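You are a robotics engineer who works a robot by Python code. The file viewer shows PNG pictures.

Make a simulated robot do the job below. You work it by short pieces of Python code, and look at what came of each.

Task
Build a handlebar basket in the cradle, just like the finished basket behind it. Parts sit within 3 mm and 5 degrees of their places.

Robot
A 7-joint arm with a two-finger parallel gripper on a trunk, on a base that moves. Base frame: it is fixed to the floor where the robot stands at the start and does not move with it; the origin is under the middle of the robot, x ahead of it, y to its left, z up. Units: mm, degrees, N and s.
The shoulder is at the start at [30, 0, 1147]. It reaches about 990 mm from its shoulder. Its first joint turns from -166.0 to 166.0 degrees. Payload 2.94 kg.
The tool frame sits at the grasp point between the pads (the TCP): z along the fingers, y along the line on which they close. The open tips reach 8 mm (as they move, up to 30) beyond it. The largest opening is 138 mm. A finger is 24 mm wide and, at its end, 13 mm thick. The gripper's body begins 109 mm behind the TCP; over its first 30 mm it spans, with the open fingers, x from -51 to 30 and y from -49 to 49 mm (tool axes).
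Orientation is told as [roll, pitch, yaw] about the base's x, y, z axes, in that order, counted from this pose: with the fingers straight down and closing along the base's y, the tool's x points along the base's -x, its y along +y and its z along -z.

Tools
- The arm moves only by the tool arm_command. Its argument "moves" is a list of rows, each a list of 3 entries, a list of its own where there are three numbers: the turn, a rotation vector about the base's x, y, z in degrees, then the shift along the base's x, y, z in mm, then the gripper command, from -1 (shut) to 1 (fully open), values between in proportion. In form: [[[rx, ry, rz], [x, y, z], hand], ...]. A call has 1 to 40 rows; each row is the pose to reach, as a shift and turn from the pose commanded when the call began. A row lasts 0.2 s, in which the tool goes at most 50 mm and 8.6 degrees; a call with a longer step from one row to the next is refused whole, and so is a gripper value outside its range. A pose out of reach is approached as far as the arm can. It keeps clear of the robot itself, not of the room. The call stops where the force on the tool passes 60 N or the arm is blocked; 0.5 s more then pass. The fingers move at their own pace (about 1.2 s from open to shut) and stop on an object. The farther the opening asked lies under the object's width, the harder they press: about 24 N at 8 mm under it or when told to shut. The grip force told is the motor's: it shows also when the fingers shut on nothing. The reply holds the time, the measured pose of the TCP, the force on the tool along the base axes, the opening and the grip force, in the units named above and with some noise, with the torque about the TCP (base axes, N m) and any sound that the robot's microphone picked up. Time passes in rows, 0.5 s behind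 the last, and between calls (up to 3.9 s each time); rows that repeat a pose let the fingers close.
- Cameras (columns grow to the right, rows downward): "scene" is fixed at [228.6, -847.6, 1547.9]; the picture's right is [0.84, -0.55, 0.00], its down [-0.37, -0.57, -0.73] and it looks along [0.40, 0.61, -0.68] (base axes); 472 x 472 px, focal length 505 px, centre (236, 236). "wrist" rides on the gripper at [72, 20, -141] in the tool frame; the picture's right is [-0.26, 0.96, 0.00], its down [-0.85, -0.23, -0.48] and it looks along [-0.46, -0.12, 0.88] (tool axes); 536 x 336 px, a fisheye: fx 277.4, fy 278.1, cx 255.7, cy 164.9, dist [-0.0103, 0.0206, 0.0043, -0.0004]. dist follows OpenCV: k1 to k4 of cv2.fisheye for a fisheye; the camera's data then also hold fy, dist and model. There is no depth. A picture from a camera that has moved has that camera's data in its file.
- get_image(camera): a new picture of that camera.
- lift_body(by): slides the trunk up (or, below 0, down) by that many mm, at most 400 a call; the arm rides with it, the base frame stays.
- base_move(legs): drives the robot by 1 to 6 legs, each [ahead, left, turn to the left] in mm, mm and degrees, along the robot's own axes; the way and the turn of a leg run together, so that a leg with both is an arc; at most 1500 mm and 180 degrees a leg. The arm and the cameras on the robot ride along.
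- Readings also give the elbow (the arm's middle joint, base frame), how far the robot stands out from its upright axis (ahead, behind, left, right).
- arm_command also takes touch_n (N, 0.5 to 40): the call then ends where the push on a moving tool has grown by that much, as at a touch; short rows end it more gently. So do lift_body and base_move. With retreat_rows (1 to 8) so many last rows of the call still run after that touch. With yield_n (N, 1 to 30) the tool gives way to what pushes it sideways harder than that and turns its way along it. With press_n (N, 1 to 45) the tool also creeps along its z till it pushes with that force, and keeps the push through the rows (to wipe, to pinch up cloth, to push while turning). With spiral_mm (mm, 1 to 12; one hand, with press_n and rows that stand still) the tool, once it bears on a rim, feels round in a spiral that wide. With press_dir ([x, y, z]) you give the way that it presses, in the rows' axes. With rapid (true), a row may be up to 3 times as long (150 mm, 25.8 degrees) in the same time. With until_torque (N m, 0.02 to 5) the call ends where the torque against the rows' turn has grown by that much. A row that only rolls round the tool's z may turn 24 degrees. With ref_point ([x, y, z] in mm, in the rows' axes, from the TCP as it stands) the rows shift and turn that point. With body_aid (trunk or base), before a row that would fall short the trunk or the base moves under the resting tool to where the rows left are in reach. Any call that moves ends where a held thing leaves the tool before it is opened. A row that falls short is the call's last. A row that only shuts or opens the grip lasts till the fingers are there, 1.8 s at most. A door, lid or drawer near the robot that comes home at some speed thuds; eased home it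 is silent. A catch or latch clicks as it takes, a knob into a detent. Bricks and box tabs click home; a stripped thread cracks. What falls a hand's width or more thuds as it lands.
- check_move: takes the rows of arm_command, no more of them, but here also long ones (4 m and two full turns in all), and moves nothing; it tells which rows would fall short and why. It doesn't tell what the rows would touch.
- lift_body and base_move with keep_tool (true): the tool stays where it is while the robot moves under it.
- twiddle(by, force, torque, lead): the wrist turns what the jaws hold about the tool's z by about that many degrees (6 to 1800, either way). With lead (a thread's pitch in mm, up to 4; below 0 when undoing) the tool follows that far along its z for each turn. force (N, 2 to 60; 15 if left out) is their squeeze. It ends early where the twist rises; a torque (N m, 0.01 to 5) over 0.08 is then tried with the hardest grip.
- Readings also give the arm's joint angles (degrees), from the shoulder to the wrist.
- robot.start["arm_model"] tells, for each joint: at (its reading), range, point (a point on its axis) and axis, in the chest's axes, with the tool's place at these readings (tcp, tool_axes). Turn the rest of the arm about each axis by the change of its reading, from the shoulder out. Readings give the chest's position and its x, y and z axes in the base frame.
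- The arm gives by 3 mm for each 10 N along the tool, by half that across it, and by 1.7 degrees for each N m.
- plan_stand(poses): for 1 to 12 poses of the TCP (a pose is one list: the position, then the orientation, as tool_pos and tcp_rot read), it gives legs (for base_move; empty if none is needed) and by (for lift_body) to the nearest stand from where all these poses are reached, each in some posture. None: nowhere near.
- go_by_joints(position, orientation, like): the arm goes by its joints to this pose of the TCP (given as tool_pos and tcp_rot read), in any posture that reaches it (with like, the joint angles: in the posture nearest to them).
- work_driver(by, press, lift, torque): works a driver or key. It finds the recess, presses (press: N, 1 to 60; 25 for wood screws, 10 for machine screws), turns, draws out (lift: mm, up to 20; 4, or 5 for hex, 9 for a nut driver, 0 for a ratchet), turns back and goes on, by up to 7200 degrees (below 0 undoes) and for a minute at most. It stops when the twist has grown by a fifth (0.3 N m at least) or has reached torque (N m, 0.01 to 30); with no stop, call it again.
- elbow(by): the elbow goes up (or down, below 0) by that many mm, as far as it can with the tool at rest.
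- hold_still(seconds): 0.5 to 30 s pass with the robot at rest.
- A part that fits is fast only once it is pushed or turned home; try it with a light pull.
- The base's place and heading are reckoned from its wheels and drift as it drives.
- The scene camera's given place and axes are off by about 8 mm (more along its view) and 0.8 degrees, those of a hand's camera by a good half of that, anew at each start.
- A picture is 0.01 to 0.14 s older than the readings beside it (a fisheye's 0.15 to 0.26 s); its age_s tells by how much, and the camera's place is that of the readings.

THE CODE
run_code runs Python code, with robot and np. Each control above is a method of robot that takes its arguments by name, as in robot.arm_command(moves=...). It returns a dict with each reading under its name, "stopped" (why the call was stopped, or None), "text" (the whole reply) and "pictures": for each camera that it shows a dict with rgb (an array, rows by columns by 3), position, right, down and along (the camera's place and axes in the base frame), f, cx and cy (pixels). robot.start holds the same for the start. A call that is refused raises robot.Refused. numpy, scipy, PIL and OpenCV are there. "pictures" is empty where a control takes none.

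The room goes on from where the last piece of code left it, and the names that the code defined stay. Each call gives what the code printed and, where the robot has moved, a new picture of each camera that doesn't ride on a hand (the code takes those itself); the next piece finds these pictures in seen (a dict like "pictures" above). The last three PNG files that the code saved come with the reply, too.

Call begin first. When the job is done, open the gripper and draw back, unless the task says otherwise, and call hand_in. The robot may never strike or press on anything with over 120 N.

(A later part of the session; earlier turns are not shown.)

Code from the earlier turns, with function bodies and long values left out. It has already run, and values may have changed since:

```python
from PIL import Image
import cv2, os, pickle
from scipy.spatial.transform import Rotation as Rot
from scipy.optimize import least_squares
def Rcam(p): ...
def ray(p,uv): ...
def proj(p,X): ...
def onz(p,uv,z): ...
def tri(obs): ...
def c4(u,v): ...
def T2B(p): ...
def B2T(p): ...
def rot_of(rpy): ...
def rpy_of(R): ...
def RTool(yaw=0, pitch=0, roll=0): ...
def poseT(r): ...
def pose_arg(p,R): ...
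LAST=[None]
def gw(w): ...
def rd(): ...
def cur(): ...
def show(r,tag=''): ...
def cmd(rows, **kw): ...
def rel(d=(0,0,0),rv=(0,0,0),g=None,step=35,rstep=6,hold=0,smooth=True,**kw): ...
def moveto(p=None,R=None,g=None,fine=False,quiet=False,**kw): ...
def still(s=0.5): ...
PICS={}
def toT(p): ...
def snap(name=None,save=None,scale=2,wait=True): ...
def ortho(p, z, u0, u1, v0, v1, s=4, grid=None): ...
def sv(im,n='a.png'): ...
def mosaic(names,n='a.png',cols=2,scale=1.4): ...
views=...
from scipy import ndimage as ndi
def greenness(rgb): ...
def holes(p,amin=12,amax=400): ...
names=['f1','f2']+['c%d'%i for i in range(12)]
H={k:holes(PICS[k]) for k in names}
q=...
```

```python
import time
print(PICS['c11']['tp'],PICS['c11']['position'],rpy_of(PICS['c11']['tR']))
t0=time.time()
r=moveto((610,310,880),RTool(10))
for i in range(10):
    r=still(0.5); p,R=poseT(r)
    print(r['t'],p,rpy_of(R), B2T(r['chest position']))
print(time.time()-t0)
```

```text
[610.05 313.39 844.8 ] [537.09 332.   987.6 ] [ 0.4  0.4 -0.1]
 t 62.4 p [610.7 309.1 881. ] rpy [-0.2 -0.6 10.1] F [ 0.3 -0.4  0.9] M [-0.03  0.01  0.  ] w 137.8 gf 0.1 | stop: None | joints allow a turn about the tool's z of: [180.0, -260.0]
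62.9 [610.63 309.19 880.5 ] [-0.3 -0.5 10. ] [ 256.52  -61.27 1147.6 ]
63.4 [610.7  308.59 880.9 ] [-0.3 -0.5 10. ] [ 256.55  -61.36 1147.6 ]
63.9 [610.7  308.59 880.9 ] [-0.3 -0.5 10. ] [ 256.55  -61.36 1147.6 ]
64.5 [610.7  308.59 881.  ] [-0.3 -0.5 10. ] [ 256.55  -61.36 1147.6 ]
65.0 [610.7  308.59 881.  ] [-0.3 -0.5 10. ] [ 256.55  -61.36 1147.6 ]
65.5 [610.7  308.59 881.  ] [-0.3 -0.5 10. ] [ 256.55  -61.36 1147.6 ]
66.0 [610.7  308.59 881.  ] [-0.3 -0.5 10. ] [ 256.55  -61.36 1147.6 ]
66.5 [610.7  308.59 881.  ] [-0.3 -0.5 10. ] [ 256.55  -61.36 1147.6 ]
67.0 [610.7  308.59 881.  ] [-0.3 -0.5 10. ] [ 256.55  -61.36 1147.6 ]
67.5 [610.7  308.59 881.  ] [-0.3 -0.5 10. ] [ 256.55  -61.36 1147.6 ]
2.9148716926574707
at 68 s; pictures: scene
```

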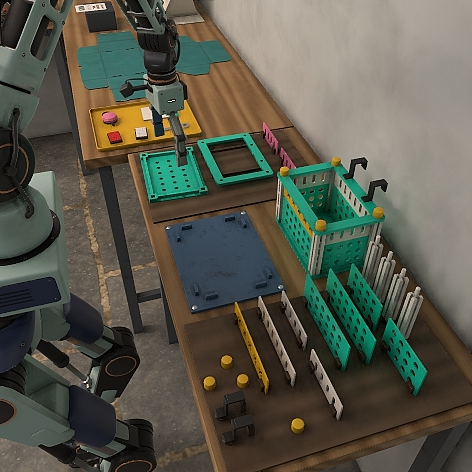

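```python
def grid_pts(q):
    u,v,z,a,du,dv=q
    P=np.array([[(i-1)*du,(j-2.5)*dv,0] for i in range(3) for j in range(6)])
    return P@Rot.from_euler('z',a,degrees=True).as_matrix().T+[u,v,z]
q0=np.array([609,293,782,-2.4,34,27])
def corr(p,x):
    q=dict(p); Rc=Rcam(p).T  # cam->world
    q['position']=p['position']+Rc@x[:3]
    Rn=Rc@Rot.from_rotvec(x[3:6],degrees=True).as_matrix()
    q['right'],q['down'],q['along']=Rn.T
    return q
OBS={}
for k in names:
    p=PICS[k]; P=grid_pts(q0); o=[]
    for h in H[k]:
        X=onz(p,h[:2],782); d=np.linalg.norm(P-X,axis=1)
        if d.min()<11: o.append((d.argmin(),h[0],h[1]))
    OBS[k]=np.array(o)
print({k:len(v) for k,v in OBS.items()})
def res(x,src,per=False):
    P=grid_pts(x[6:12]); out=[]
    for k in names:
        o=OBS[k]; out.append((proj(corr(src[k],x),P[o[:,0].astype(int)])-o[:,1:]))
    return out if per else np.concatenate(out).ravel()
sol=least_squares(res,np.r_[np.zeros(6),q0],args=(PICS,),loss='soft_l1')
print(sol.x, np.sqrt(np.mean(sol.fun**2)))
for k,e in zip(names,res(sol.x,PICS,True)): print(k,e.mean(0),e.std(0))
# from tool readings
HEt=np.mean([PICS[k]['tR'].T@(PICS[k]['position']-PICS[k]['tp']) for k in names],0)
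HER=Rot.from_matrix([PICS[k]['tR'].T@Rcam(PICS[k]).T for k in names]).mean().as_matrix()
print(HEt,HER.T)
P2={}
for k in names:
    q=dict(PICS[k]); q['position']=q['tp']+q['tR']@HEt; q['right'],q['down'],q['along']=(q['tR']@HER).T; P2[k]=q
sol2=least_squares(res,np.r_[np.zeros(6),q0],args=(P2,),loss='soft_l1')
print(sol2.x, np.sqrt(np.mean(sol2.fun**2)))
```

```text
{'f1': 18, 'f2': 18, 'c0': 18, 'c1': 18, 'c2': 18, 'c3': 18, 'c4': 17, 'c5': 18, 'c6': 18, 'c7': 18, 'c8': 18, 'c9': 18, 'c10': 18, 'c11': 18}
[  1.19   0.84   2.82  -0.72  -0.23   0.57 606.51 296.06 806.78  -2.92  30.27  24.2 ] 0.5569082751683981
f1 [-0.3  -0.51] [0.09 0.09]
f2 [0.49 0.09] [0.11 0.07]
c0 [0.41 0.88] [0.13 0.08]
c1 [-0.06  0.32] [0.08 0.2 ]
c2 [-0.15 -0.75] [0.25 0.29]
c3 [ 0.73 -0.32] [0.12 0.05]
c4 [-0.6   0.73] [0.1  0.09]
c5 [0.85 0.36] [0.08 0.07]
c6 [-0.27 -0.81] [0.07 0.1 ]
c7 [-0.46 -0.49] [0.16 0.19]
c8 [0.51 0.38] [0.3  0.21]
c9 [-1.1  -0.04] [0.13 0.17]
c10 [0.18 0.54] [0.17 0.14]
c11 [-0.35 -0.34] [0.34 0.16]
[  72.96   19.88 -141.17] [[-0.26  0.97 -0.  ]
 [-0.85 -0.23 -0.48]
 [-0.46 -0.12  0.88]]
[  0.08   0.97   4.94  -0.86   0.29  -0.12 607.51 296.85 808.85  -2.05  29.77  23.8 ] 0.6527918982404878
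at 68 s; pictures: none, as the robot has not moved
```

```python
Pg=grid_pts(sol.x[6:12])
def pnp(w,P,uv,x0=None):
    f=lambda x:(proj(corr(w,x),P)-uv).ravel()
    s=least_squares(f,np.zeros(6)); return corr(w,s.x),np.sqrt(np.mean(s.fun**2))
def match(w,Pg):
    h=holes(w); o=[]
    uv=proj(corr(w,sol.x),Pg)
    for a in h:
        d=np.linalg.norm(uv-a[:2],axis=1)
        if d.min()<6: o.append((d.argmin(),a[0],a[1]))
    return np.array(o)
def probe(tag):
    w=snap(); o=match(w,Pg)
    print(tag,'tool',w['tp'],rpy_of(w['tR']),'cam',w['position'],w['along'][:2]*57.3,'img',o[:,1:].mean(0),len(o))
probe('start')
for d in [(20,0,0),(-20,0,0),(0,20,0),(0,-20,0),(0,0,20),(2,0,0),(-2,0,0),(0,2,0),(0,-2,0)]:
    rel(d); rel(-np.array(d)); probe(str(d))
for i in range(6):
    rel((0.5,0,0)); probe('+0.5u')
for i in range(6):
    rel((0,0.5,0)); probe('+0.5v')
```

```text
start tool [610.7  308.59 881.  ] [-0.3 -0.5 10. ] cam [ 533.41  316.18 1020.6 ] [27.67 -2.64] img [239.65 112.38] 18
(20, 0, 0) tool [610.8  309.34 880.9 ] [-0.3 -0.6 10. ] cam [ 534.66  315.81 1020.4 ] [27.7  -2.65] img [239.64 111.32] 18
(-20, 0, 0) tool [611.73 308.26 880.5 ] [-0.3 -0.4 10. ] cam [ 534.8   316.05 1020.5 ] [27.58 -2.75] img [240.58 111.54] 18
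(0, 20, 0) tool [610.78 309.03 880.8 ] [-0.3 -0.4 10. ] cam [ 532.75  315.57 1021.3 ] [27.55 -2.71] img [240.  112.4] 18
(0, -20, 0) tool [609.34 309.34 880.9 ] [-0.4 -0.4 10.1] cam [ 532.2   316.04 1021.2 ] [27.55 -2.66] img [239.94 113.66] 18
(0, 0, 20) tool [609.27 308.49 880.5 ] [-0.3 -0.4 10.1] cam [ 531.82  315.93 1021.7 ] [27.56 -2.66] img [239.99 113.83] 18
(2, 0, 0) tool [609.34 308.61 880.6 ] [-0.3 -0.4 10.1] cam [ 532.66  315.54 1021.8 ] [27.54 -2.69] img [240.16 113.56] 18
(-2, 0, 0) tool [610.18 307.5  880.  ] [-0.3 -0.4 10.1] cam [ 533.48  314.84 1020.4 ] [27.55 -2.67] img [241.45 113.23] 18
(0, 2, 0) tool [609.92 308.78 881.  ] [-0.3 -0.4 10.1] cam [ 533.81  316.6  1020.2 ] [27.51 -2.66] img [240.52 112.16] 18
(0, -2, 0) tool [610.12 307.69 879.9 ] [-0.3 -0.4 10.1] cam [ 532.45  316.63 1020.6 ] [27.51 -2.78] img [240.26 113.25] 18
+0.5u tool [611.44 308.17 880.4 ] [-0.3 -0.4 10.1] cam [ 535.1   315.73 1021.  ] [27.53 -2.6 ] img [240.54 111.4 ] 18
+0.5u tool [611.44 308.17 880.4 ] [-0.3 -0.4 10.1] cam [ 535.1   315.73 1021.  ] [27.53 -2.6 ] img [240.51 111.38] 18
+0.5u tool [612.31 309.88 879.4 ] [-0.3 -0.4 10.1] cam [ 535.95  316.39 1020.6 ] [27.49 -2.65] img [239.31 111.2 ] 18
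+0.5u tool [613.25 309.11 880.7 ] [-0.3 -0.4 10.1] cam [ 535.53  316.06 1020.2 ] [27.59 -2.64] img [239.59 110.05] 18
+0.5u tool [613.23 309.21 880.7 ] [-0.3 -0.4 10.1] cam [ 535.53  316.06 1020.2 ] [27.59 -2.63] img [239.58 110.05] 18
+0.5u tool [613.23 309.21 880.7 ] [-0.3 -0.4 10.1] cam [ 535.53  316.06 1020.2 ] [27.59 -2.63] img [239.57 110.05] 18
+0.5v tool [613.23 309.21 880.7 ] [-0.3 -0.4 10.1] cam [ 535.53  316.06 1020.2 ] [27.59 -2.63] img [239.59 110.07] 18
+0.5v tool [612.7  309.58 880.1 ] [-0.3 -0.4 10.1] cam [ 536.11  316.22 1021.1 ] [27.5  -2.62] img [238.33 109.83] 18
+0.5v tool [613.64 311.4  879.3 ] [-0.3 -0.4 10.1] cam [ 536.6   318.13 1021.5 ] [27.61 -2.64] img [237.16 109.62] 18
+0.5v tool [613.64 311.4  879.4 ] [-0.3 -0.4 10.1] cam [ 536.6   318.13 1021.5 ] [27.61 -2.64] img [237.22 109.61] 18
+0.5v tool [613.64 311.4  879.4 ] [-0.3 -0.4 10.1] cam [ 536.69  318.16 1021.5 ] [27.61 -2.64] img [237.23 109.61] 18
+0.5v tool [613.54 312.1  879.2 ] [-0.3 -0.4 10.1] cam [ 536.35  319.   1020.8 ] [27.54 -2.59] img [235.98 109.39] 18
at 93 s; pictures: scene
```

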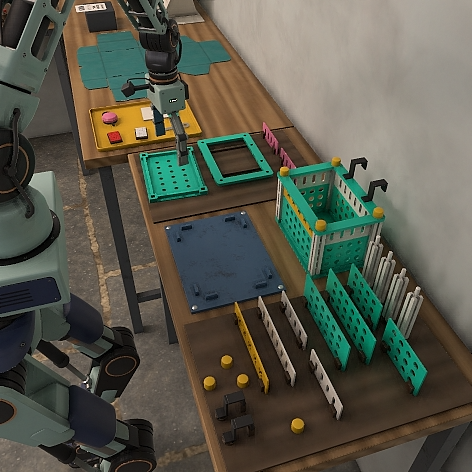

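```python
def snap(name=None,save=None,scale=2,wait=1.0,n=1):
    if wait: still(wait)
    r=robot.get_image(camera='wrist'); p=toT(r['pictures']['wrist'])
    if n>1:
        acc=p['rgb'].astype(float)
        for i in range(n-1): acc+=robot.get_image(camera='wrist')['pictures']['wrist']['rgb']
        p['rgb']=np.round(acc/n).astype(np.uint8)
    rr=LAST[0]
    p['tp'],p['tR']=poseT(rr); p['width']=rr['width']; p['joints']=rr['joint angles']
    if name: PICS[name]=p
    if save: Image.fromarray(p['rgb']).resize((536*scale,336*scale),Image.LANCZOS).save(save)
    return p
views=[((540,200,900),0,0,0),((540,380,900),0,0,0),((640,380,900),0,0,0),((640,210,900),0,0,0),((560,290,980),0,0,0),((520,290,880),0,0,0),((540,240,900),90,0,0),((680,240,900),90,0,0),((680,320,900),90,0,0),((540,320,900),90,0,0),((600,290,1000),45,0,0),((540,350,900),-90,0,0),((680,350,900),-90,0,0),((680,280,900),-90,0,0),((540,280,900),-90,0,0),((600,290,880),0,0,0)]
for i,(pp,y,pi_,ro) in enumerate(views):
    r=moveto(pp,RTool(y,pi_,ro),quiet=True)
    if r['stopped']: break
    w=snap('d%d'%i); OBS['d%d'%i]=match(w,Pg); names.append('d%d'%i)
print({k:len(v) for k,v in OBS.items()})
names=[k for k in names if len(OBS[k])>=6]
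N=len(names)
def res3(x,per=False):
    P=grid_pts(x[6:12]); out=[]
    for i,k in enumerate(names):
        o=OBS[k]; e=x[12+6*i:18+6*i]
        c=corr(corr(PICS[k],e),x)
        out.append((proj(c,P[o[:,0].astype(int)])-o[:,1:]).ravel()/0.12)
        out.append(np.r_[e[:3]/0.5,e[3:]/0.08])
    return np.concatenate(out)
sol3=least_squares(res3,np.r_[sol.x,np.zeros(6*N)])
print(sol3.x[:12],np.sqrt(np.mean(sol3.fun**2)))
C=np.linalg.inv(sol3.jac.T@sol3.jac); print(np.sqrt(np.diag(C))[:12])
print(sol3.x[12:].reshape(-1,6).std(0))
```

```text
{'f1': 18, 'f2': 18, 'c0': 18, 'c1': 18, 'c2': 18, 'c3': 18, 'c4': 17, 'c5': 18, 'c6': 18, 'c7': 18, 'c8': 18, 'c9': 18, 'c10': 18, 'c11': 18, 'd0': 10, 'd1': 15, 'd2': 18, 'd3': 18, 'd4': 18, 'd5': 18, 'd6': 18, 'd7': 15, 'd8': 14, 'd9': 18, 'd10': 18, 'd11': 16, 'd12': 18, 'd13': 18, 'd14': 13, 'd15': 18}
[  2.29   1.58   3.81  -0.59  -0.38   0.18 606.75 296.31 808.35  -2.59  29.96  23.97] 0.4975175077268736
[0.21 0.51 0.94 0.03 0.05 0.09 0.12 0.12 1.03 0.1  0.05 0.04]
[0.38 0.39 0.63 0.05 0.04 0.04]
at 146 s; pictures: scene
```

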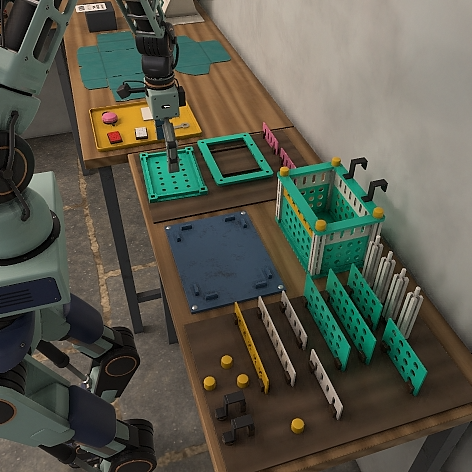

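```python
CAL=sol3.x[:6].copy()
RAW=dict(PICS)
for i,k in enumerate(names): PICS[k]=corr(corr(RAW[k],sol3.x[12+6*i:18+6*i]),CAL)
for k in RAW:
    if k not in names: PICS[k]=corr(RAW[k],CAL)
def snap(name=None,save=None,scale=2,wait=1.0,n=3):
    if wait: still(wait)
    r=robot.get_image(camera='wrist'); p=toT(r['pictures']['wrist'])
    if n>1:
        acc=p['rgb'].astype(float)
        for i in range(n-1): acc+=robot.get_image(camera='wrist')['pictures']['wrist']['rgb']
        p['rgb']=np.round(acc/n).astype(np.uint8)
    rr=LAST[0]
    p['tp'],p['tR']=poseT(rr); p['width']=rr['width']; p['joints']=rr['joint angles']
    if name: RAW[name]=p
    p=corr(p,CAL)
    if name: PICS[name]=p
    if save: Image.fromarray(p['rgb']).resize((536*scale,336*scale),Image.LANCZOS).save(save)
    return p
sv(np.hstack([ortho(PICS[k],825,525,690,190,405,4,20) for k in ['c11','c7']]),'a.png')
sv(np.hstack([ortho(PICS[k],825,525,690,190,405,4,20) for k in ['c2','c8']]),'b.png')
```

```text
at 146 s; pictures: a.png, b.png
```

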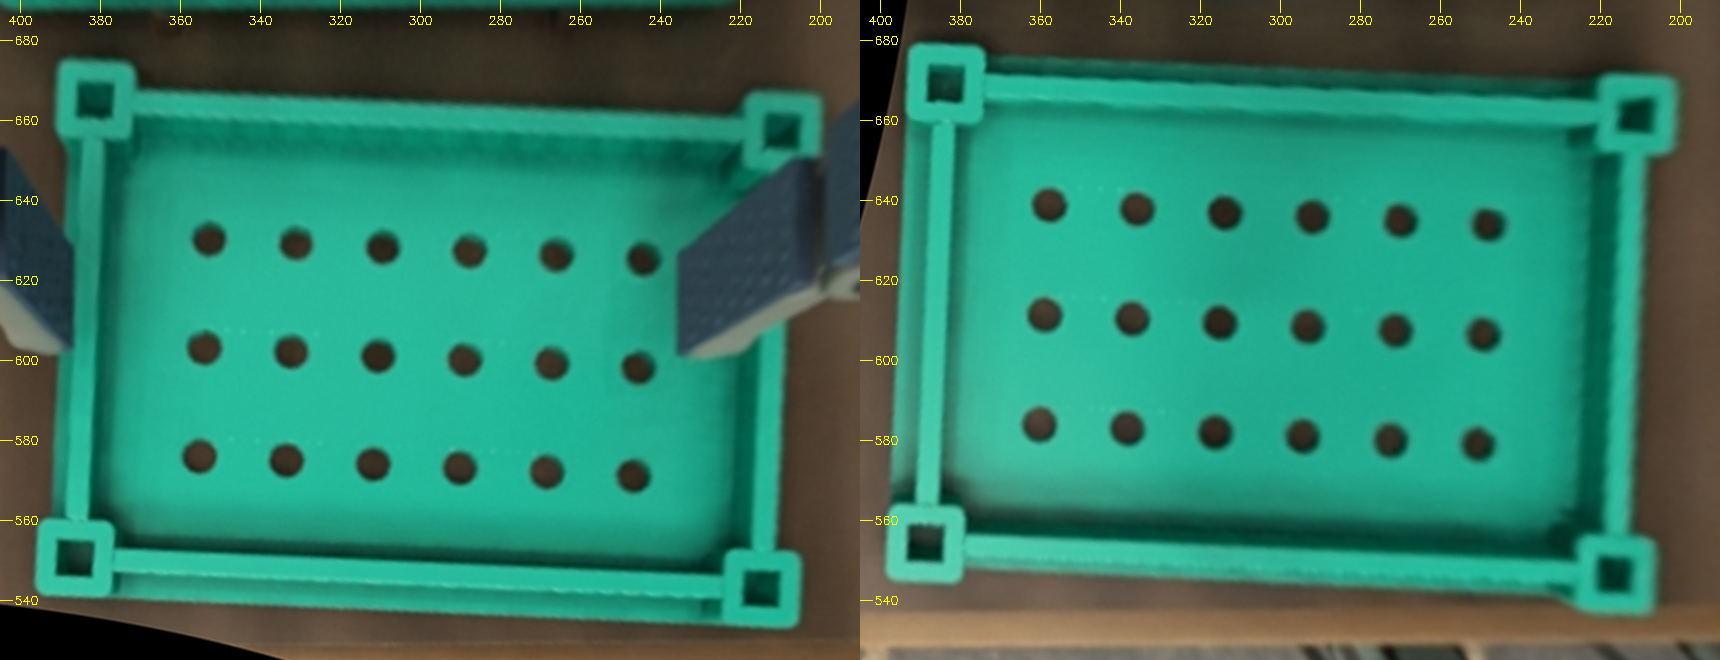

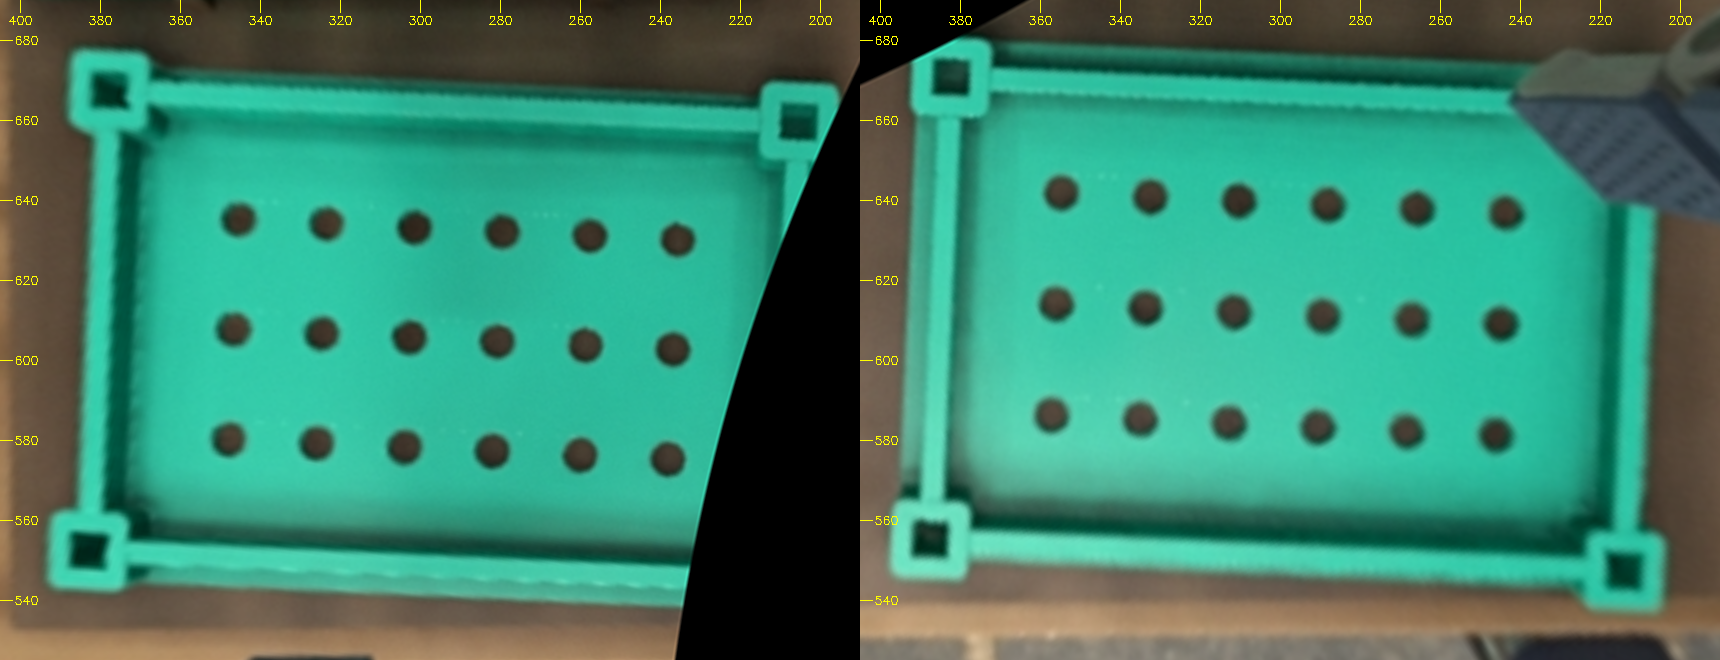

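```python
# mask of the gripper in the wrist picture (open fingers)
def gripmask(openf=True):
    m=np.ones((336,536),np.uint8)
    cv2.fillPoly(m,[np.array([(0,336),(30,316),(200,306),(350,286),(460,268),(536,300),(536,336)])],0)
    cv2.fillPoly(m,[np.array([(536,0),(522,0),(536,30)])],0)
    if openf:
        cv2.fillPoly(m,[np.array([(130,160),(148,160),(162,192),(140,255),(120,280),(128,320),(80,325),(50,255),(60,232),(90,195)])],0)
        cv2.fillPoly(m,[np.array([(364,102),(392,100),(436,115),(445,148),(485,152),(494,180),(462,280),(398,290),(420,215),(394,172),(364,146)])],0)
    return m
MO=gripmask()
def ortho2(p,z,u0,u1,v0,v1,s=4,mask=None):
    us=np.arange(u1,u0,-1/s); vs=np.arange(v1,v0,-1/s)
    V,U=np.meshgrid(vs,us); X=np.stack([U,V,np.full_like(U,z)],-1)
    uv=proj(p,X).astype(np.float32)
    im=cv2.remap(p['rgb'].astype(np.float32),uv[...,0],uv[...,1],cv2.INTER_CUBIC)
    m=cv2.remap(MO if mask is None else mask,uv[...,0],uv[...,1],cv2.INTER_NEAREST)
    return im,m
def sweep(ks,zs,u0,u1,v0,v1,s=2):
    out=[]
    for z in zs:
        ims=[]
        for k in ks:
            im,m=ortho2(PICS[k],z,u0,u1,v0,v1,s)
            if m.min()>0:
                a=im-im.mean((0,1)); ims.append(a/np.sqrt((a**2).mean()))
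        out.append((np.mean(np.mean(ims,0)**2),len(ims)))
    return np.array(out)
def fuse(ks,z,u0,u1,v0,v1,s=4,grid=10):
    A=0;W=0
    for k in ks:
        im,m=ortho2(PICS[k],z,u0,u1,v0,v1,s); A=A+im*m[...,None]; W=W+m[...,None].astype(float)
    im=np.clip(A/np.maximum(W,1),0,255).astype(np.uint8).copy()
    if grid:
        for u in np.arange(np.ceil(u0/grid)*grid,u1,grid):
            y=int(round((u1-u)*s)); cv2.line(im,(0,y),(12,y),(255,255,0),1); cv2.putText(im,'%d'%u,(14,y+4),0,0.4,(255,255,0),1)
        for v in np.arange(np.ceil(v0/grid)*grid,v1,grid):
            x=int(round((v1-v)*s)); cv2.line(im,(x,0),(x,12),(255,255,0),1); cv2.putText(im,'%d'%v,(x-12,24),0,0.4,(255,255,0),1)
    return im
zs=np.arange(814,828,1.)
for c in [(668,381),(660,207),(553,386),(545,212)]:
    o=sweep(names,zs,c[0]-7,c[0]+7,c[1]-7,c[1]+7); print(c,zs[o[:,0].argmax()],o[:,0].round(2),o[0,1])
sv(fuse(names,821,525,690,190,405,7))
```

```text
(668, 381) 817.0 [0.75 0.85 0.93 0.97 0.96 0.91 0.8  0.66 0.53 0.4  0.28 0.18 0.11 0.07] 23.0
(660, 207) 818.0 [0.74 0.84 0.92 0.97 0.97 0.93 0.83 0.71 0.57 0.45 0.33 0.24 0.17 0.13] 22.0
(553, 386) 817.0 [0.77 0.87 0.94 0.98 0.96 0.9  0.79 0.65 0.52 0.4  0.29 0.21 0.15 0.11] 21.0
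(545, 212) 817.0 [0.74 0.85 0.93 0.98 0.97 0.91 0.81 0.68 0.55 0.42 0.31 0.22 0.15 0.11] 21.0
at 146 s; pictures: a.png
```

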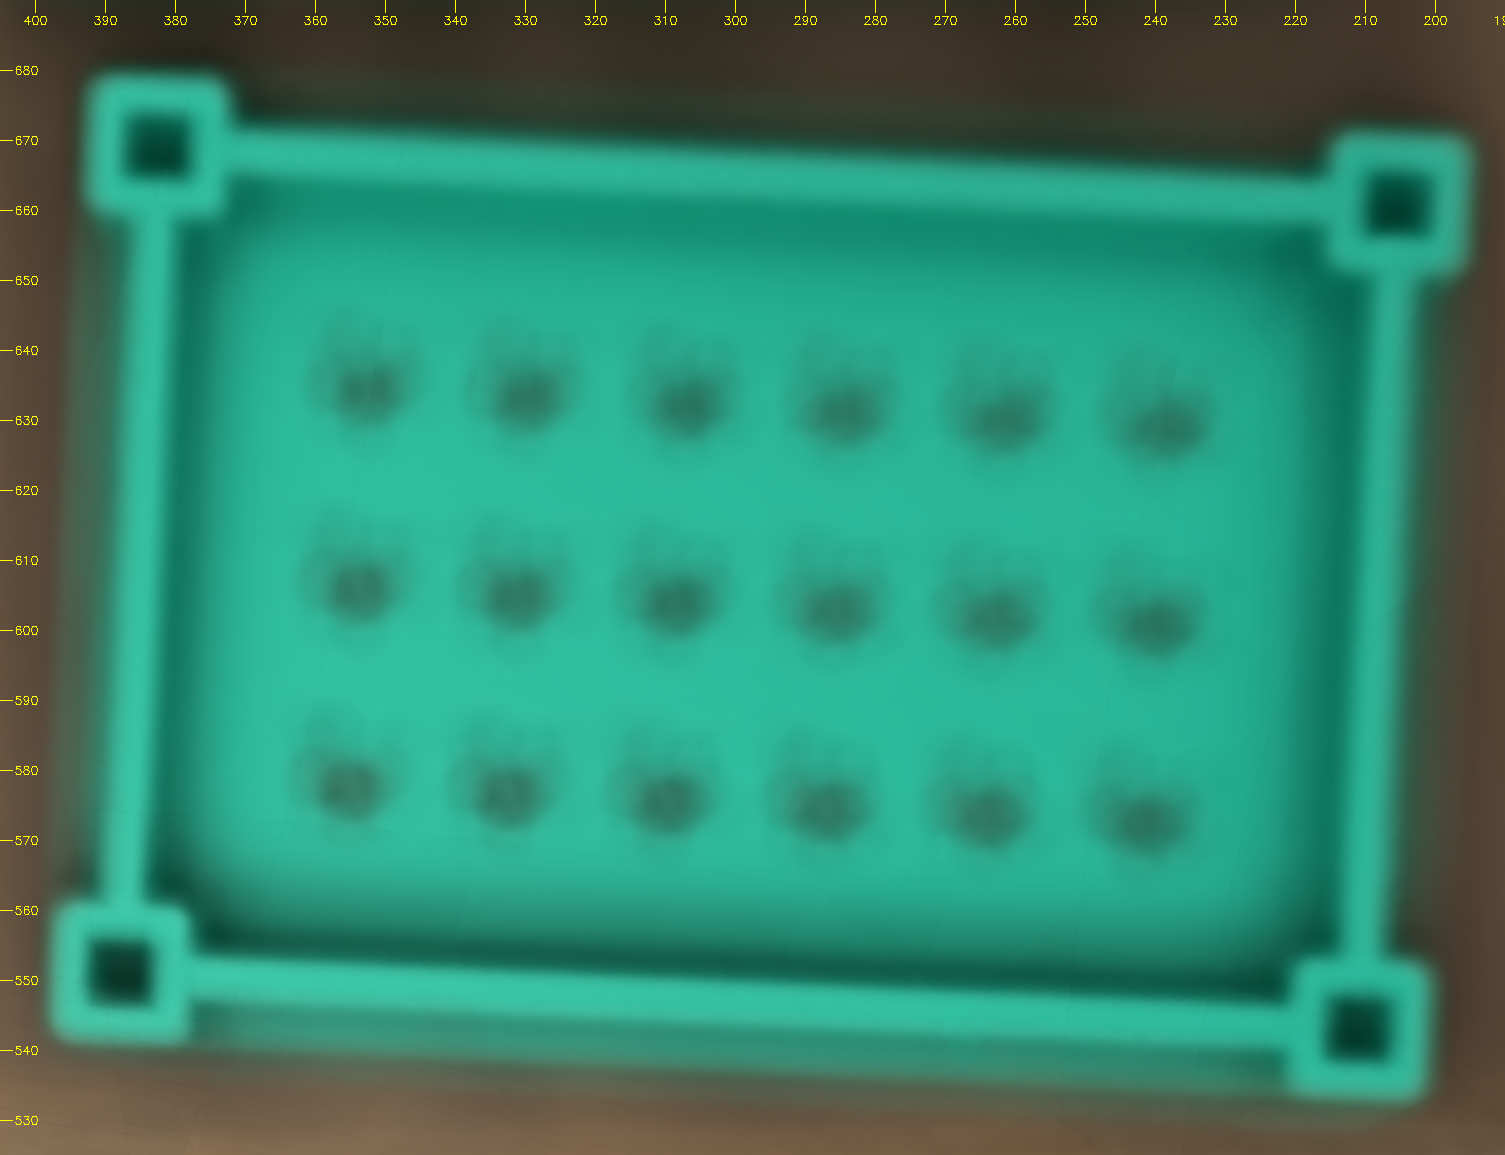

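```python
sv(np.hstack([fuse(names,z,530,690,190,260,6) for z in (814,817.3,821,824)]),'a.png')
moveto((640,0,960),RTool(0)); snap('k1','b.png')
moveto((600,-300,1000),RTool(0)); snap('p1','c.png')
```

```text
t 148.5 p [642.4   1.3 960.6] rpy [ 0.2  0.  -0.1] F [-0.5 -1.  -0.8] M [0.02 0.01 0.02] w 137.8 gf 0.1 | stop: None | joints allow a turn about the tool's z of: [170.0, -240.0]
 t 152.2 p [ 598.  -300.5 1000.3] rpy [0.1 0.1 0.1] F [-0.8  0.4 -0.3] M [-0.02 -0.05  0.01] w 137.8 gf 0.0 | stop: None | joints allow a turn about the tool's z of: [220.0, -190.0]
at 153 s; pictures: scene, a.png, b.png, c.png
```

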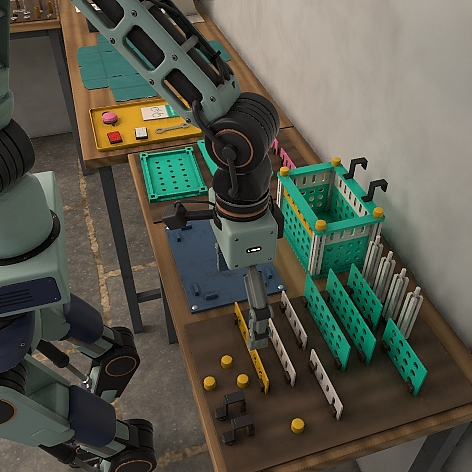

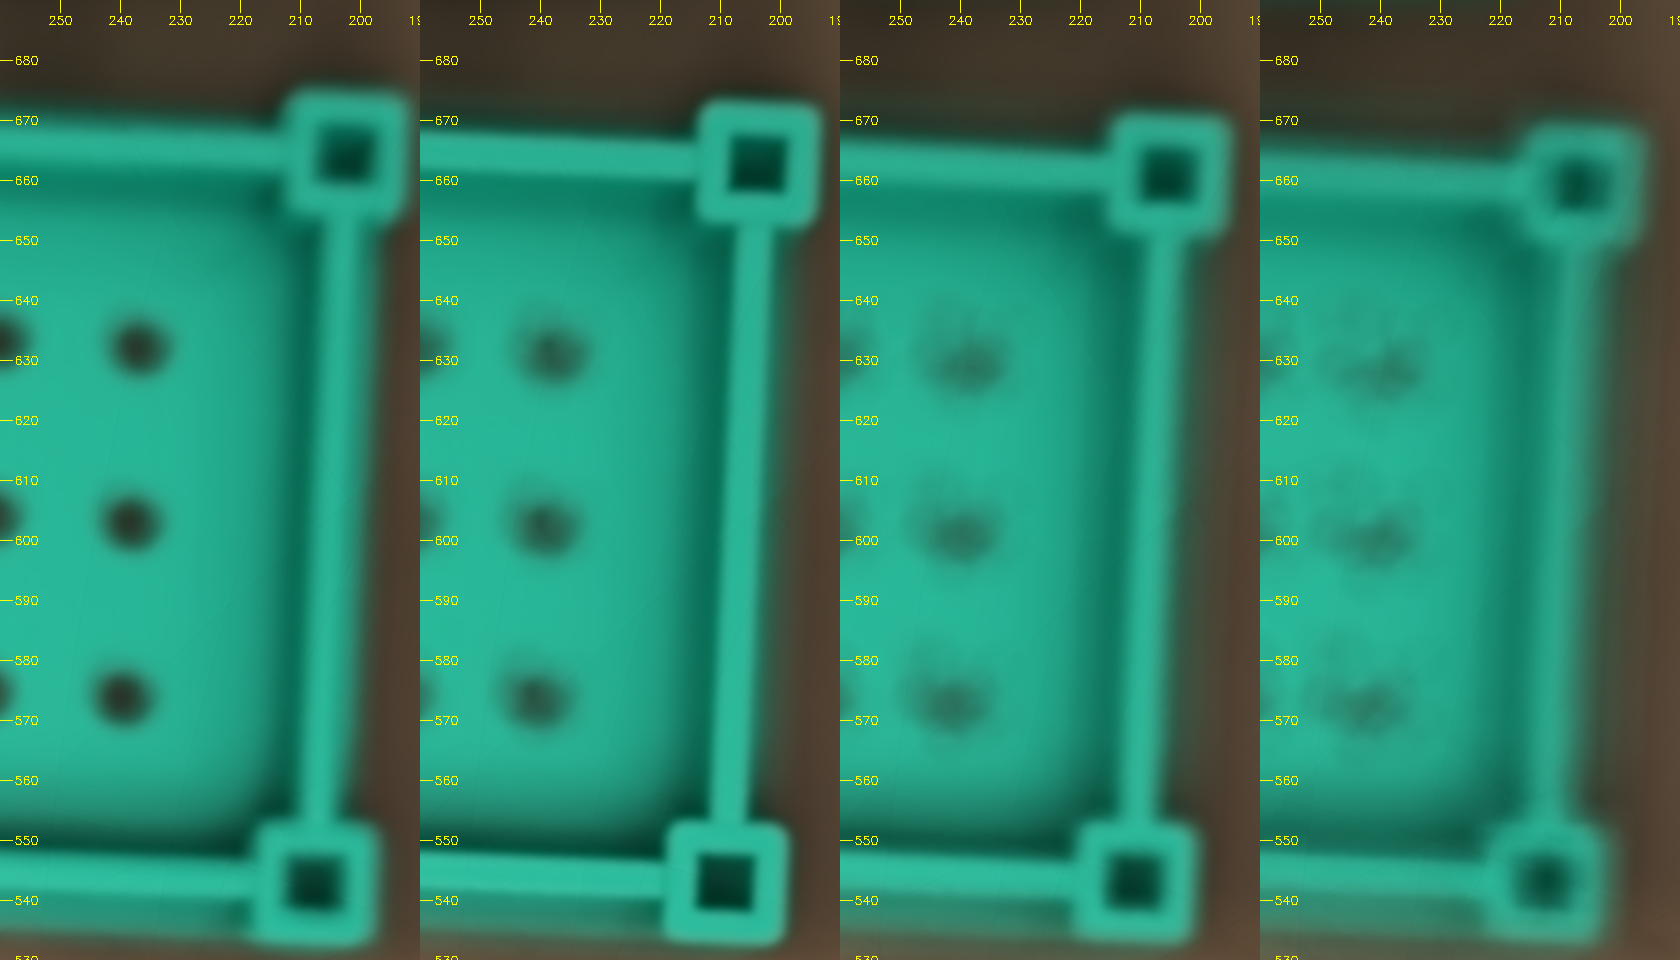

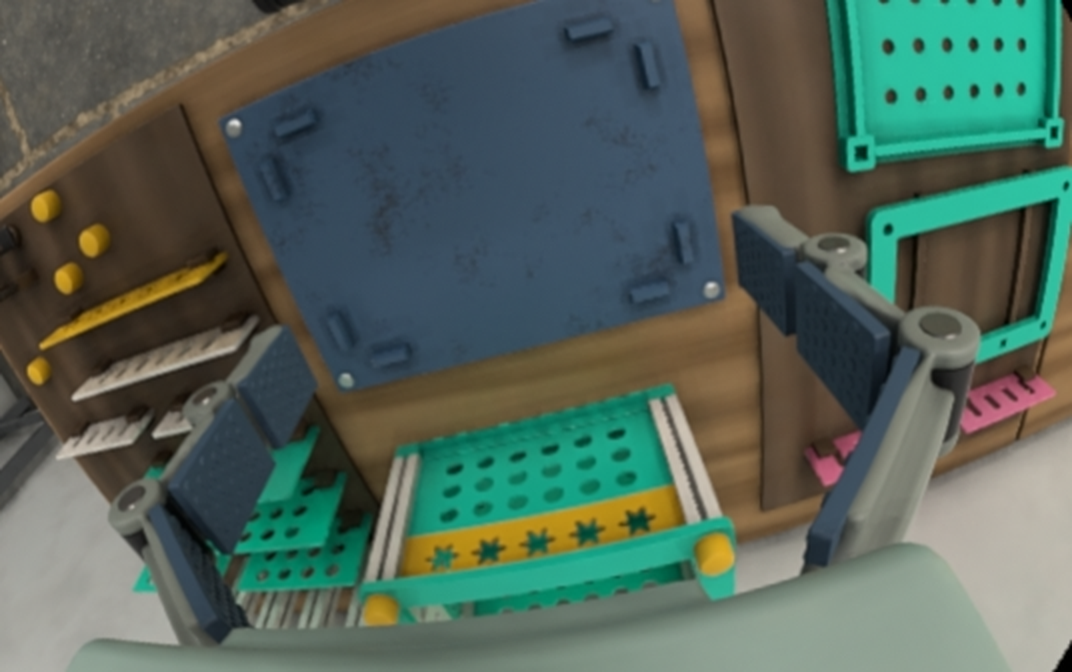

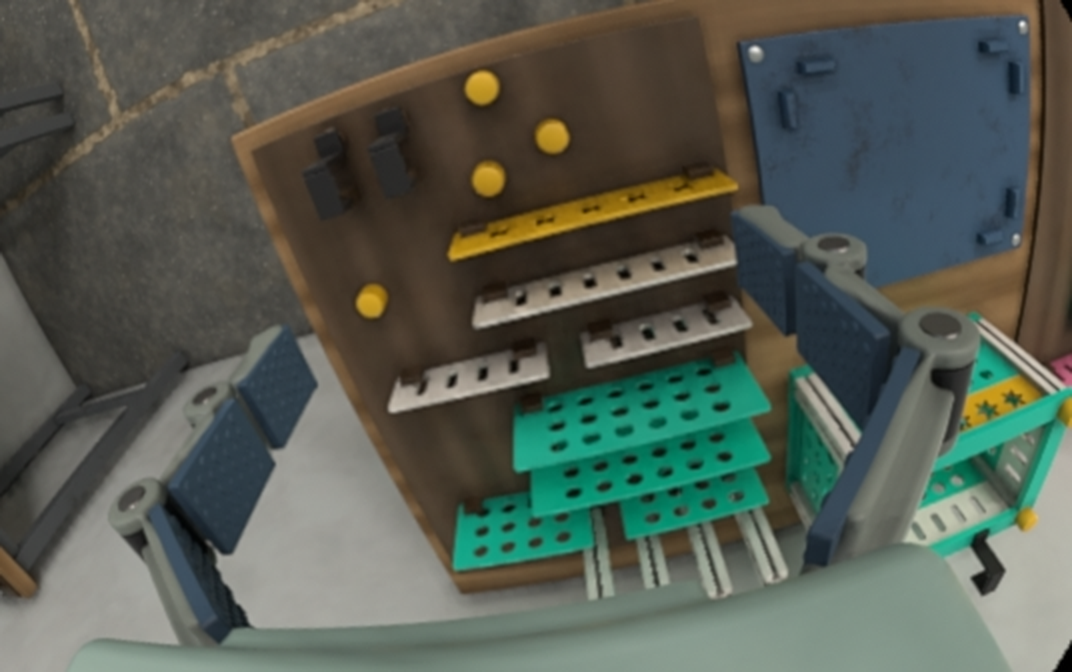

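```python
moveto((700,-100,1060),RTool(0),quiet=True)
for i,(pp,y) in enumerate([((790,0,1050),0),((860,0,1050),0),((820,-100,1050),70),((820,100,1050),-70)]):
    r=moveto(pp,RTool(y)); snap('m%d'%i)
mosaic(['m0','m1','m2','m3'],scale=1.7)
```

```text
t 157.2 p [ 790.5   -1.  1052.4] rpy [-0.1  0.  -0. ] F [ 0.3 -0.2  1. ] M [ 0.01  0.03 -0.03] w 137.8 gf 0.0 | stop: None | joints allow a turn about the tool's z of: [170.0, -220.0]
 t 159.2 p [ 859.1   -0.4 1050.1] rpy [-0.   0.1 -0. ] F [ 0.   0.2 -0.2] M [ 0.02 -0.    0.03] w 137.8 gf 0.1 | stop: None | joints allow a turn about the tool's z of: [190.0, -210.0]
 t 163.6 p [ 819.5  -99.3 1049.8] rpy [-0.1 -0.3 70. ] F [ 0.2 -0.6  0.6] M [-0.01  0.02  0.  ] w 137.8 gf 0.1 | stop: None | joints allow a turn about the tool's z of: [290.0, -140.0]
 t 171.4 p [ 819.1  100.3 1049.5] rpy [ -0.1   0.3 -69.7] F [-0.  -0.6  0.4] M [-0.02 -0.01 -0.01] w 137.8 gf 0.0 | stop: None | joints allow a turn about the tool's z of: [120.0, -290.0]
at 172 s; pictures: scene, a.png
```

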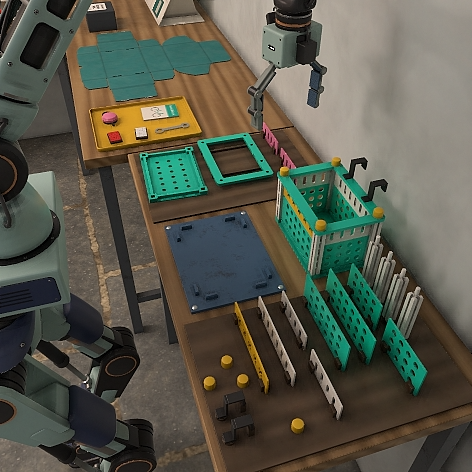

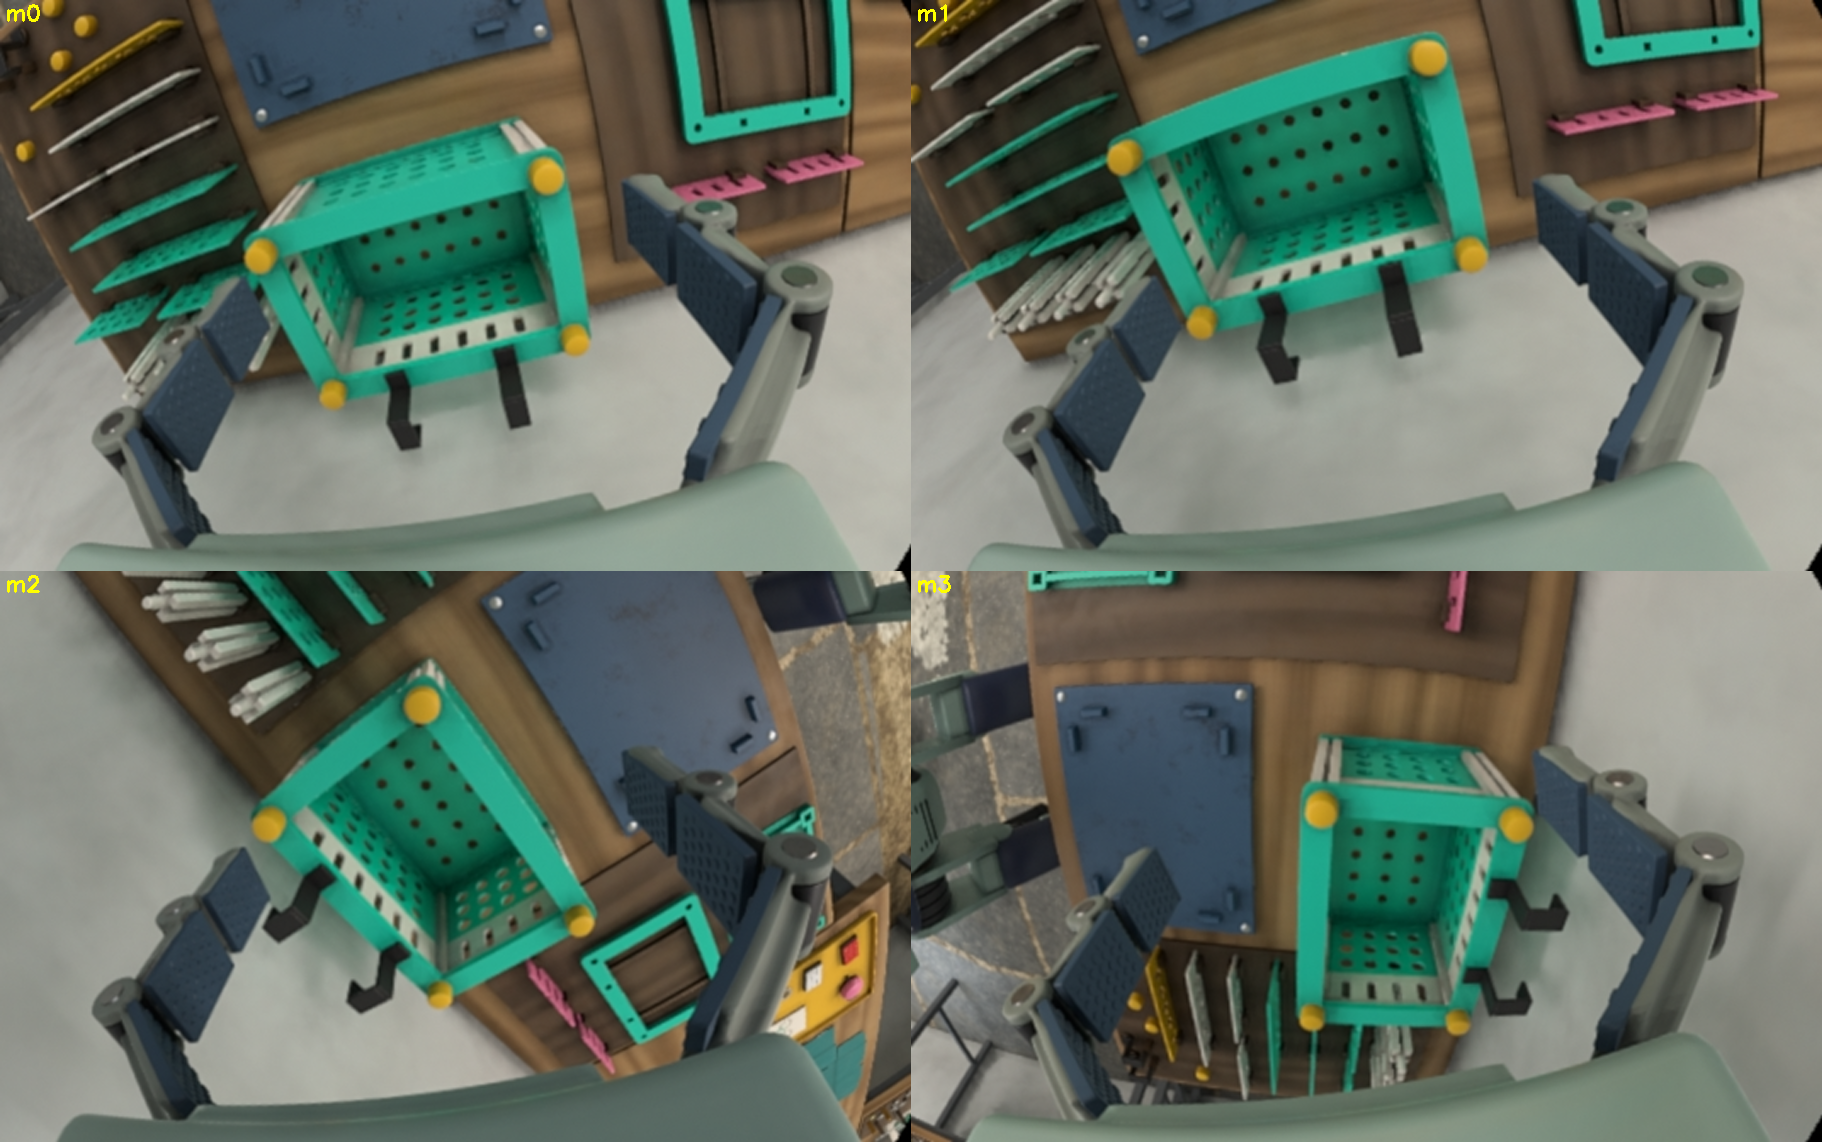

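```python
ms=['m0','m1','m2','m3']
def yellow(p):
    a=p['rgb'].astype(float); return (a[...,0]-a[...,2]>80)&(a[...,0]>120)&(a[...,1]-a[...,2]>55)
obs=[[(PICS['m0'],(261/1.7,256/1.7)),(PICS['m1'],((1124-911)/1.7,156/1.7)),(PICS['m2'],(422/1.7,(705-571)/1.7)),(PICS['m3'],((1312-911)/1.7,(1017-571)/1.7))],
[(PICS['m0'],(546/1.7,176/1.7)),(PICS['m1'],((1428-911)/1.7,57/1.7)),(PICS['m2'],(579/1.7,(920-571)/1.7)),(PICS['m3'],((1322-911)/1.7,(810-571)/1.7))],
[(PICS['m0'],(575/1.7,340/1.7)),(PICS['m1'],((1471-911)/1.7,255/1.7)),(PICS['m2'],(440/1.7,(993-571)/1.7)),(PICS['m3'],((1516-911)/1.7,(824-571)/1.7))],
[(PICS['m0'],(333/1.7,394/1.7)),(PICS['m1'],((1202-911)/1.7,323/1.7)),(PICS['m2'],(269/1.7,(824-571)/1.7)),(PICS['m3'],((1458-911)/1.7,(1021-571)/1.7))]]
for o in obs: print(tri(o))
def plane(p,O,ex,ey,x0,x1,y0,y1,s=4,grid=10,gain=1.0):
    # image right = ex, image up = ey
    xs=np.arange(x0,x1,1/s); ys=np.arange(y1,y0,-1/s)
    Xs,Ys=np.meshgrid(xs,ys); X=np.array(O,float)+Xs[...,None]*np.array(ex,float)+Ys[...,None]*np.array(ey,float)
    uv=proj(p,X).astype(np.float32)
    im=cv2.remap(p['rgb'].astype(np.float32),uv[...,0],uv[...,1],cv2.INTER_CUBIC)
    im=np.clip(im*gain,0,255).astype(np.uint8).copy()
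    if grid:
        for y in np.arange(np.ceil(y0/grid)*grid,y1,grid):
            r_=int(round((y1-y)*s)); cv2.line(im,(0,r_),(12,r_),(255,255,0),1); cv2.putText(im,'%d'%y,(14,r_+4),0,0.4,(255,255,0),1)
        for x in np.arange(np.ceil(x0/grid)*grid,x1,grid):
            c=int(round((x-x0)*s)); cv2.line(im,(c,0),(c,12),(255,255,0),1); cv2.putText(im,'%d'%x,(c-12,24),0,0.4,(255,255,0),1)
    return im
moveto((700,0,1050),RTool(0),quiet=True)
moveto((660,0,900),RTool(0,-20)); snap('m4','b.png')
moveto((640,-50,900),RTool(0,-30)); snap('m5','c.png')
```

```text
(array([ 810.66, -119.68,  936.18]), [array([0.3, 0.3]), array([-0.4,  0.4]), array([ 1.1, -0.5]), array([ 0.4, -0.1])])
(array([808.39,  59.92, 936.61]), [array([0. , 0.5]), array([-0.5, -0.2]), array([ 0.4, -0. ]), array([ 0.3, -0.3])])
(array([928.43,  61.56, 935.2 ]), [array([-0.2,  0.2]), array([-0.5, -0.3]), array([0.2, 0.2]), array([ 0.2, -0.4])])
(array([ 930.84, -118.38,  935.47]), [array([0.3, 0.7]), array([-0.4, -0.2]), array([ 0.5, -0.4]), array([ 0.2, -0.1])])
 t 177.8 p [659.5  -0.5 900.9] rpy [  0.  -19.8  -0.1] F [ 0.2 -0.8  0.4] M [0.03 0.01 0.01] w 137.8 gf 0.0 | stop: None | joints allow a turn about the tool's z of: [240.0, -280.0]
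 t 179.6 p [657.2 -13.5 898.6] rpy [ -0.4 -22.3   0.1] F [-0.8  0.5 -0.5] M [-0.01  0.02 -0.04] w 137.8 gf 0.0 | stop: None | out of reach, approached as far as the arm can: row 2 (row 2: joint 4 at its end (1 is at the shoulder); short by 25.0 mm and 5.0 degrees) ; joints allow a turn about the tool's z of: [250.0, -280.0]
at 181 s; pictures: scene, b.png, c.png
```

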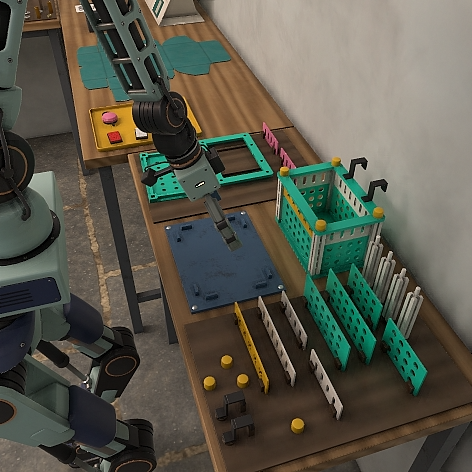

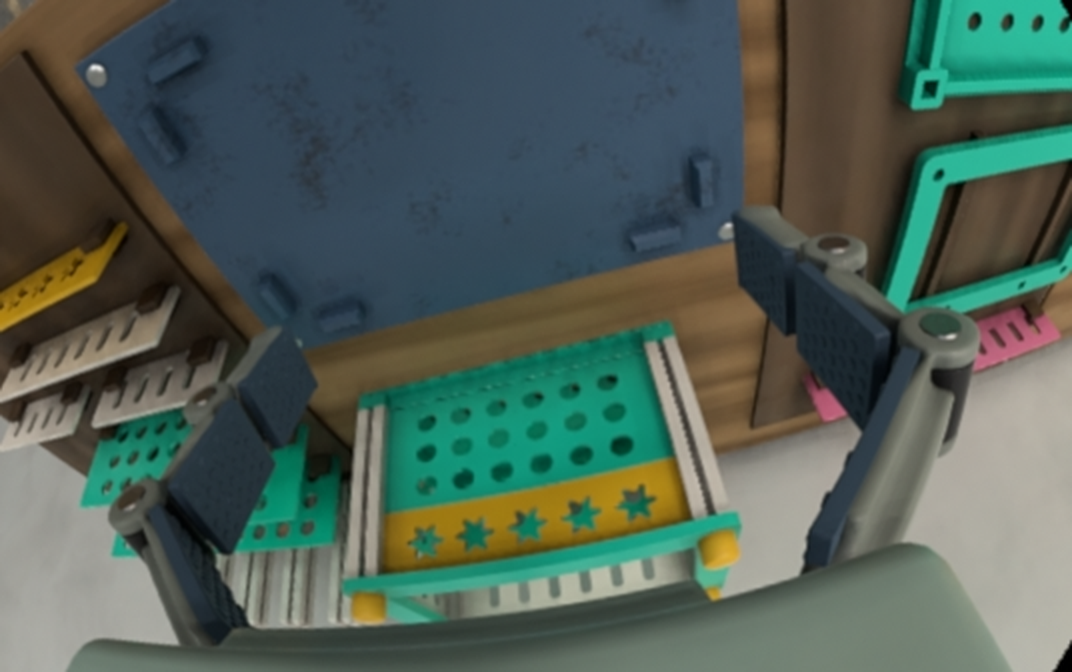

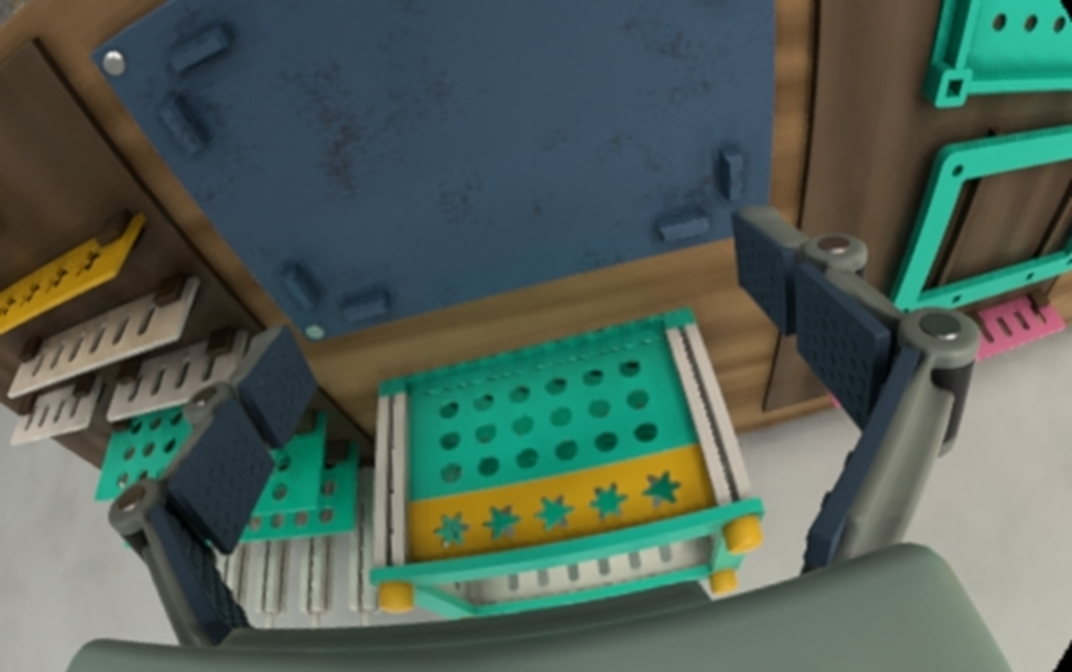

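```python
sv(np.vstack([plane(PICS['m5'],(uu,0,0),(0,-1,0),(0,0,1),-85,145,790,960,5) for uu in (808,799.5)]),'a.png')
r=moveto((680,0,900),RTool(0),quiet=True)
for i,(pp,y) in enumerate([((640,-20,880),0),((690,-20,880),0),((640,-60,900),60),((640,30,900),-60),((640,30,900),-120)]):
    r=moveto(pp,RTool(y),quiet=True); snap('k%d'%(i+2))
r=moveto((640,0,950),RTool(0),quiet=True)
ks=['k1','k2','k3','k4','k5','k6','m4','m5']
zs=np.arange(798,822,1.)
sv(fuse(ks,810,520,740,-160,120,5),'b.png')
```

```text
at 207 s; pictures: scene, a.png, b.png
```

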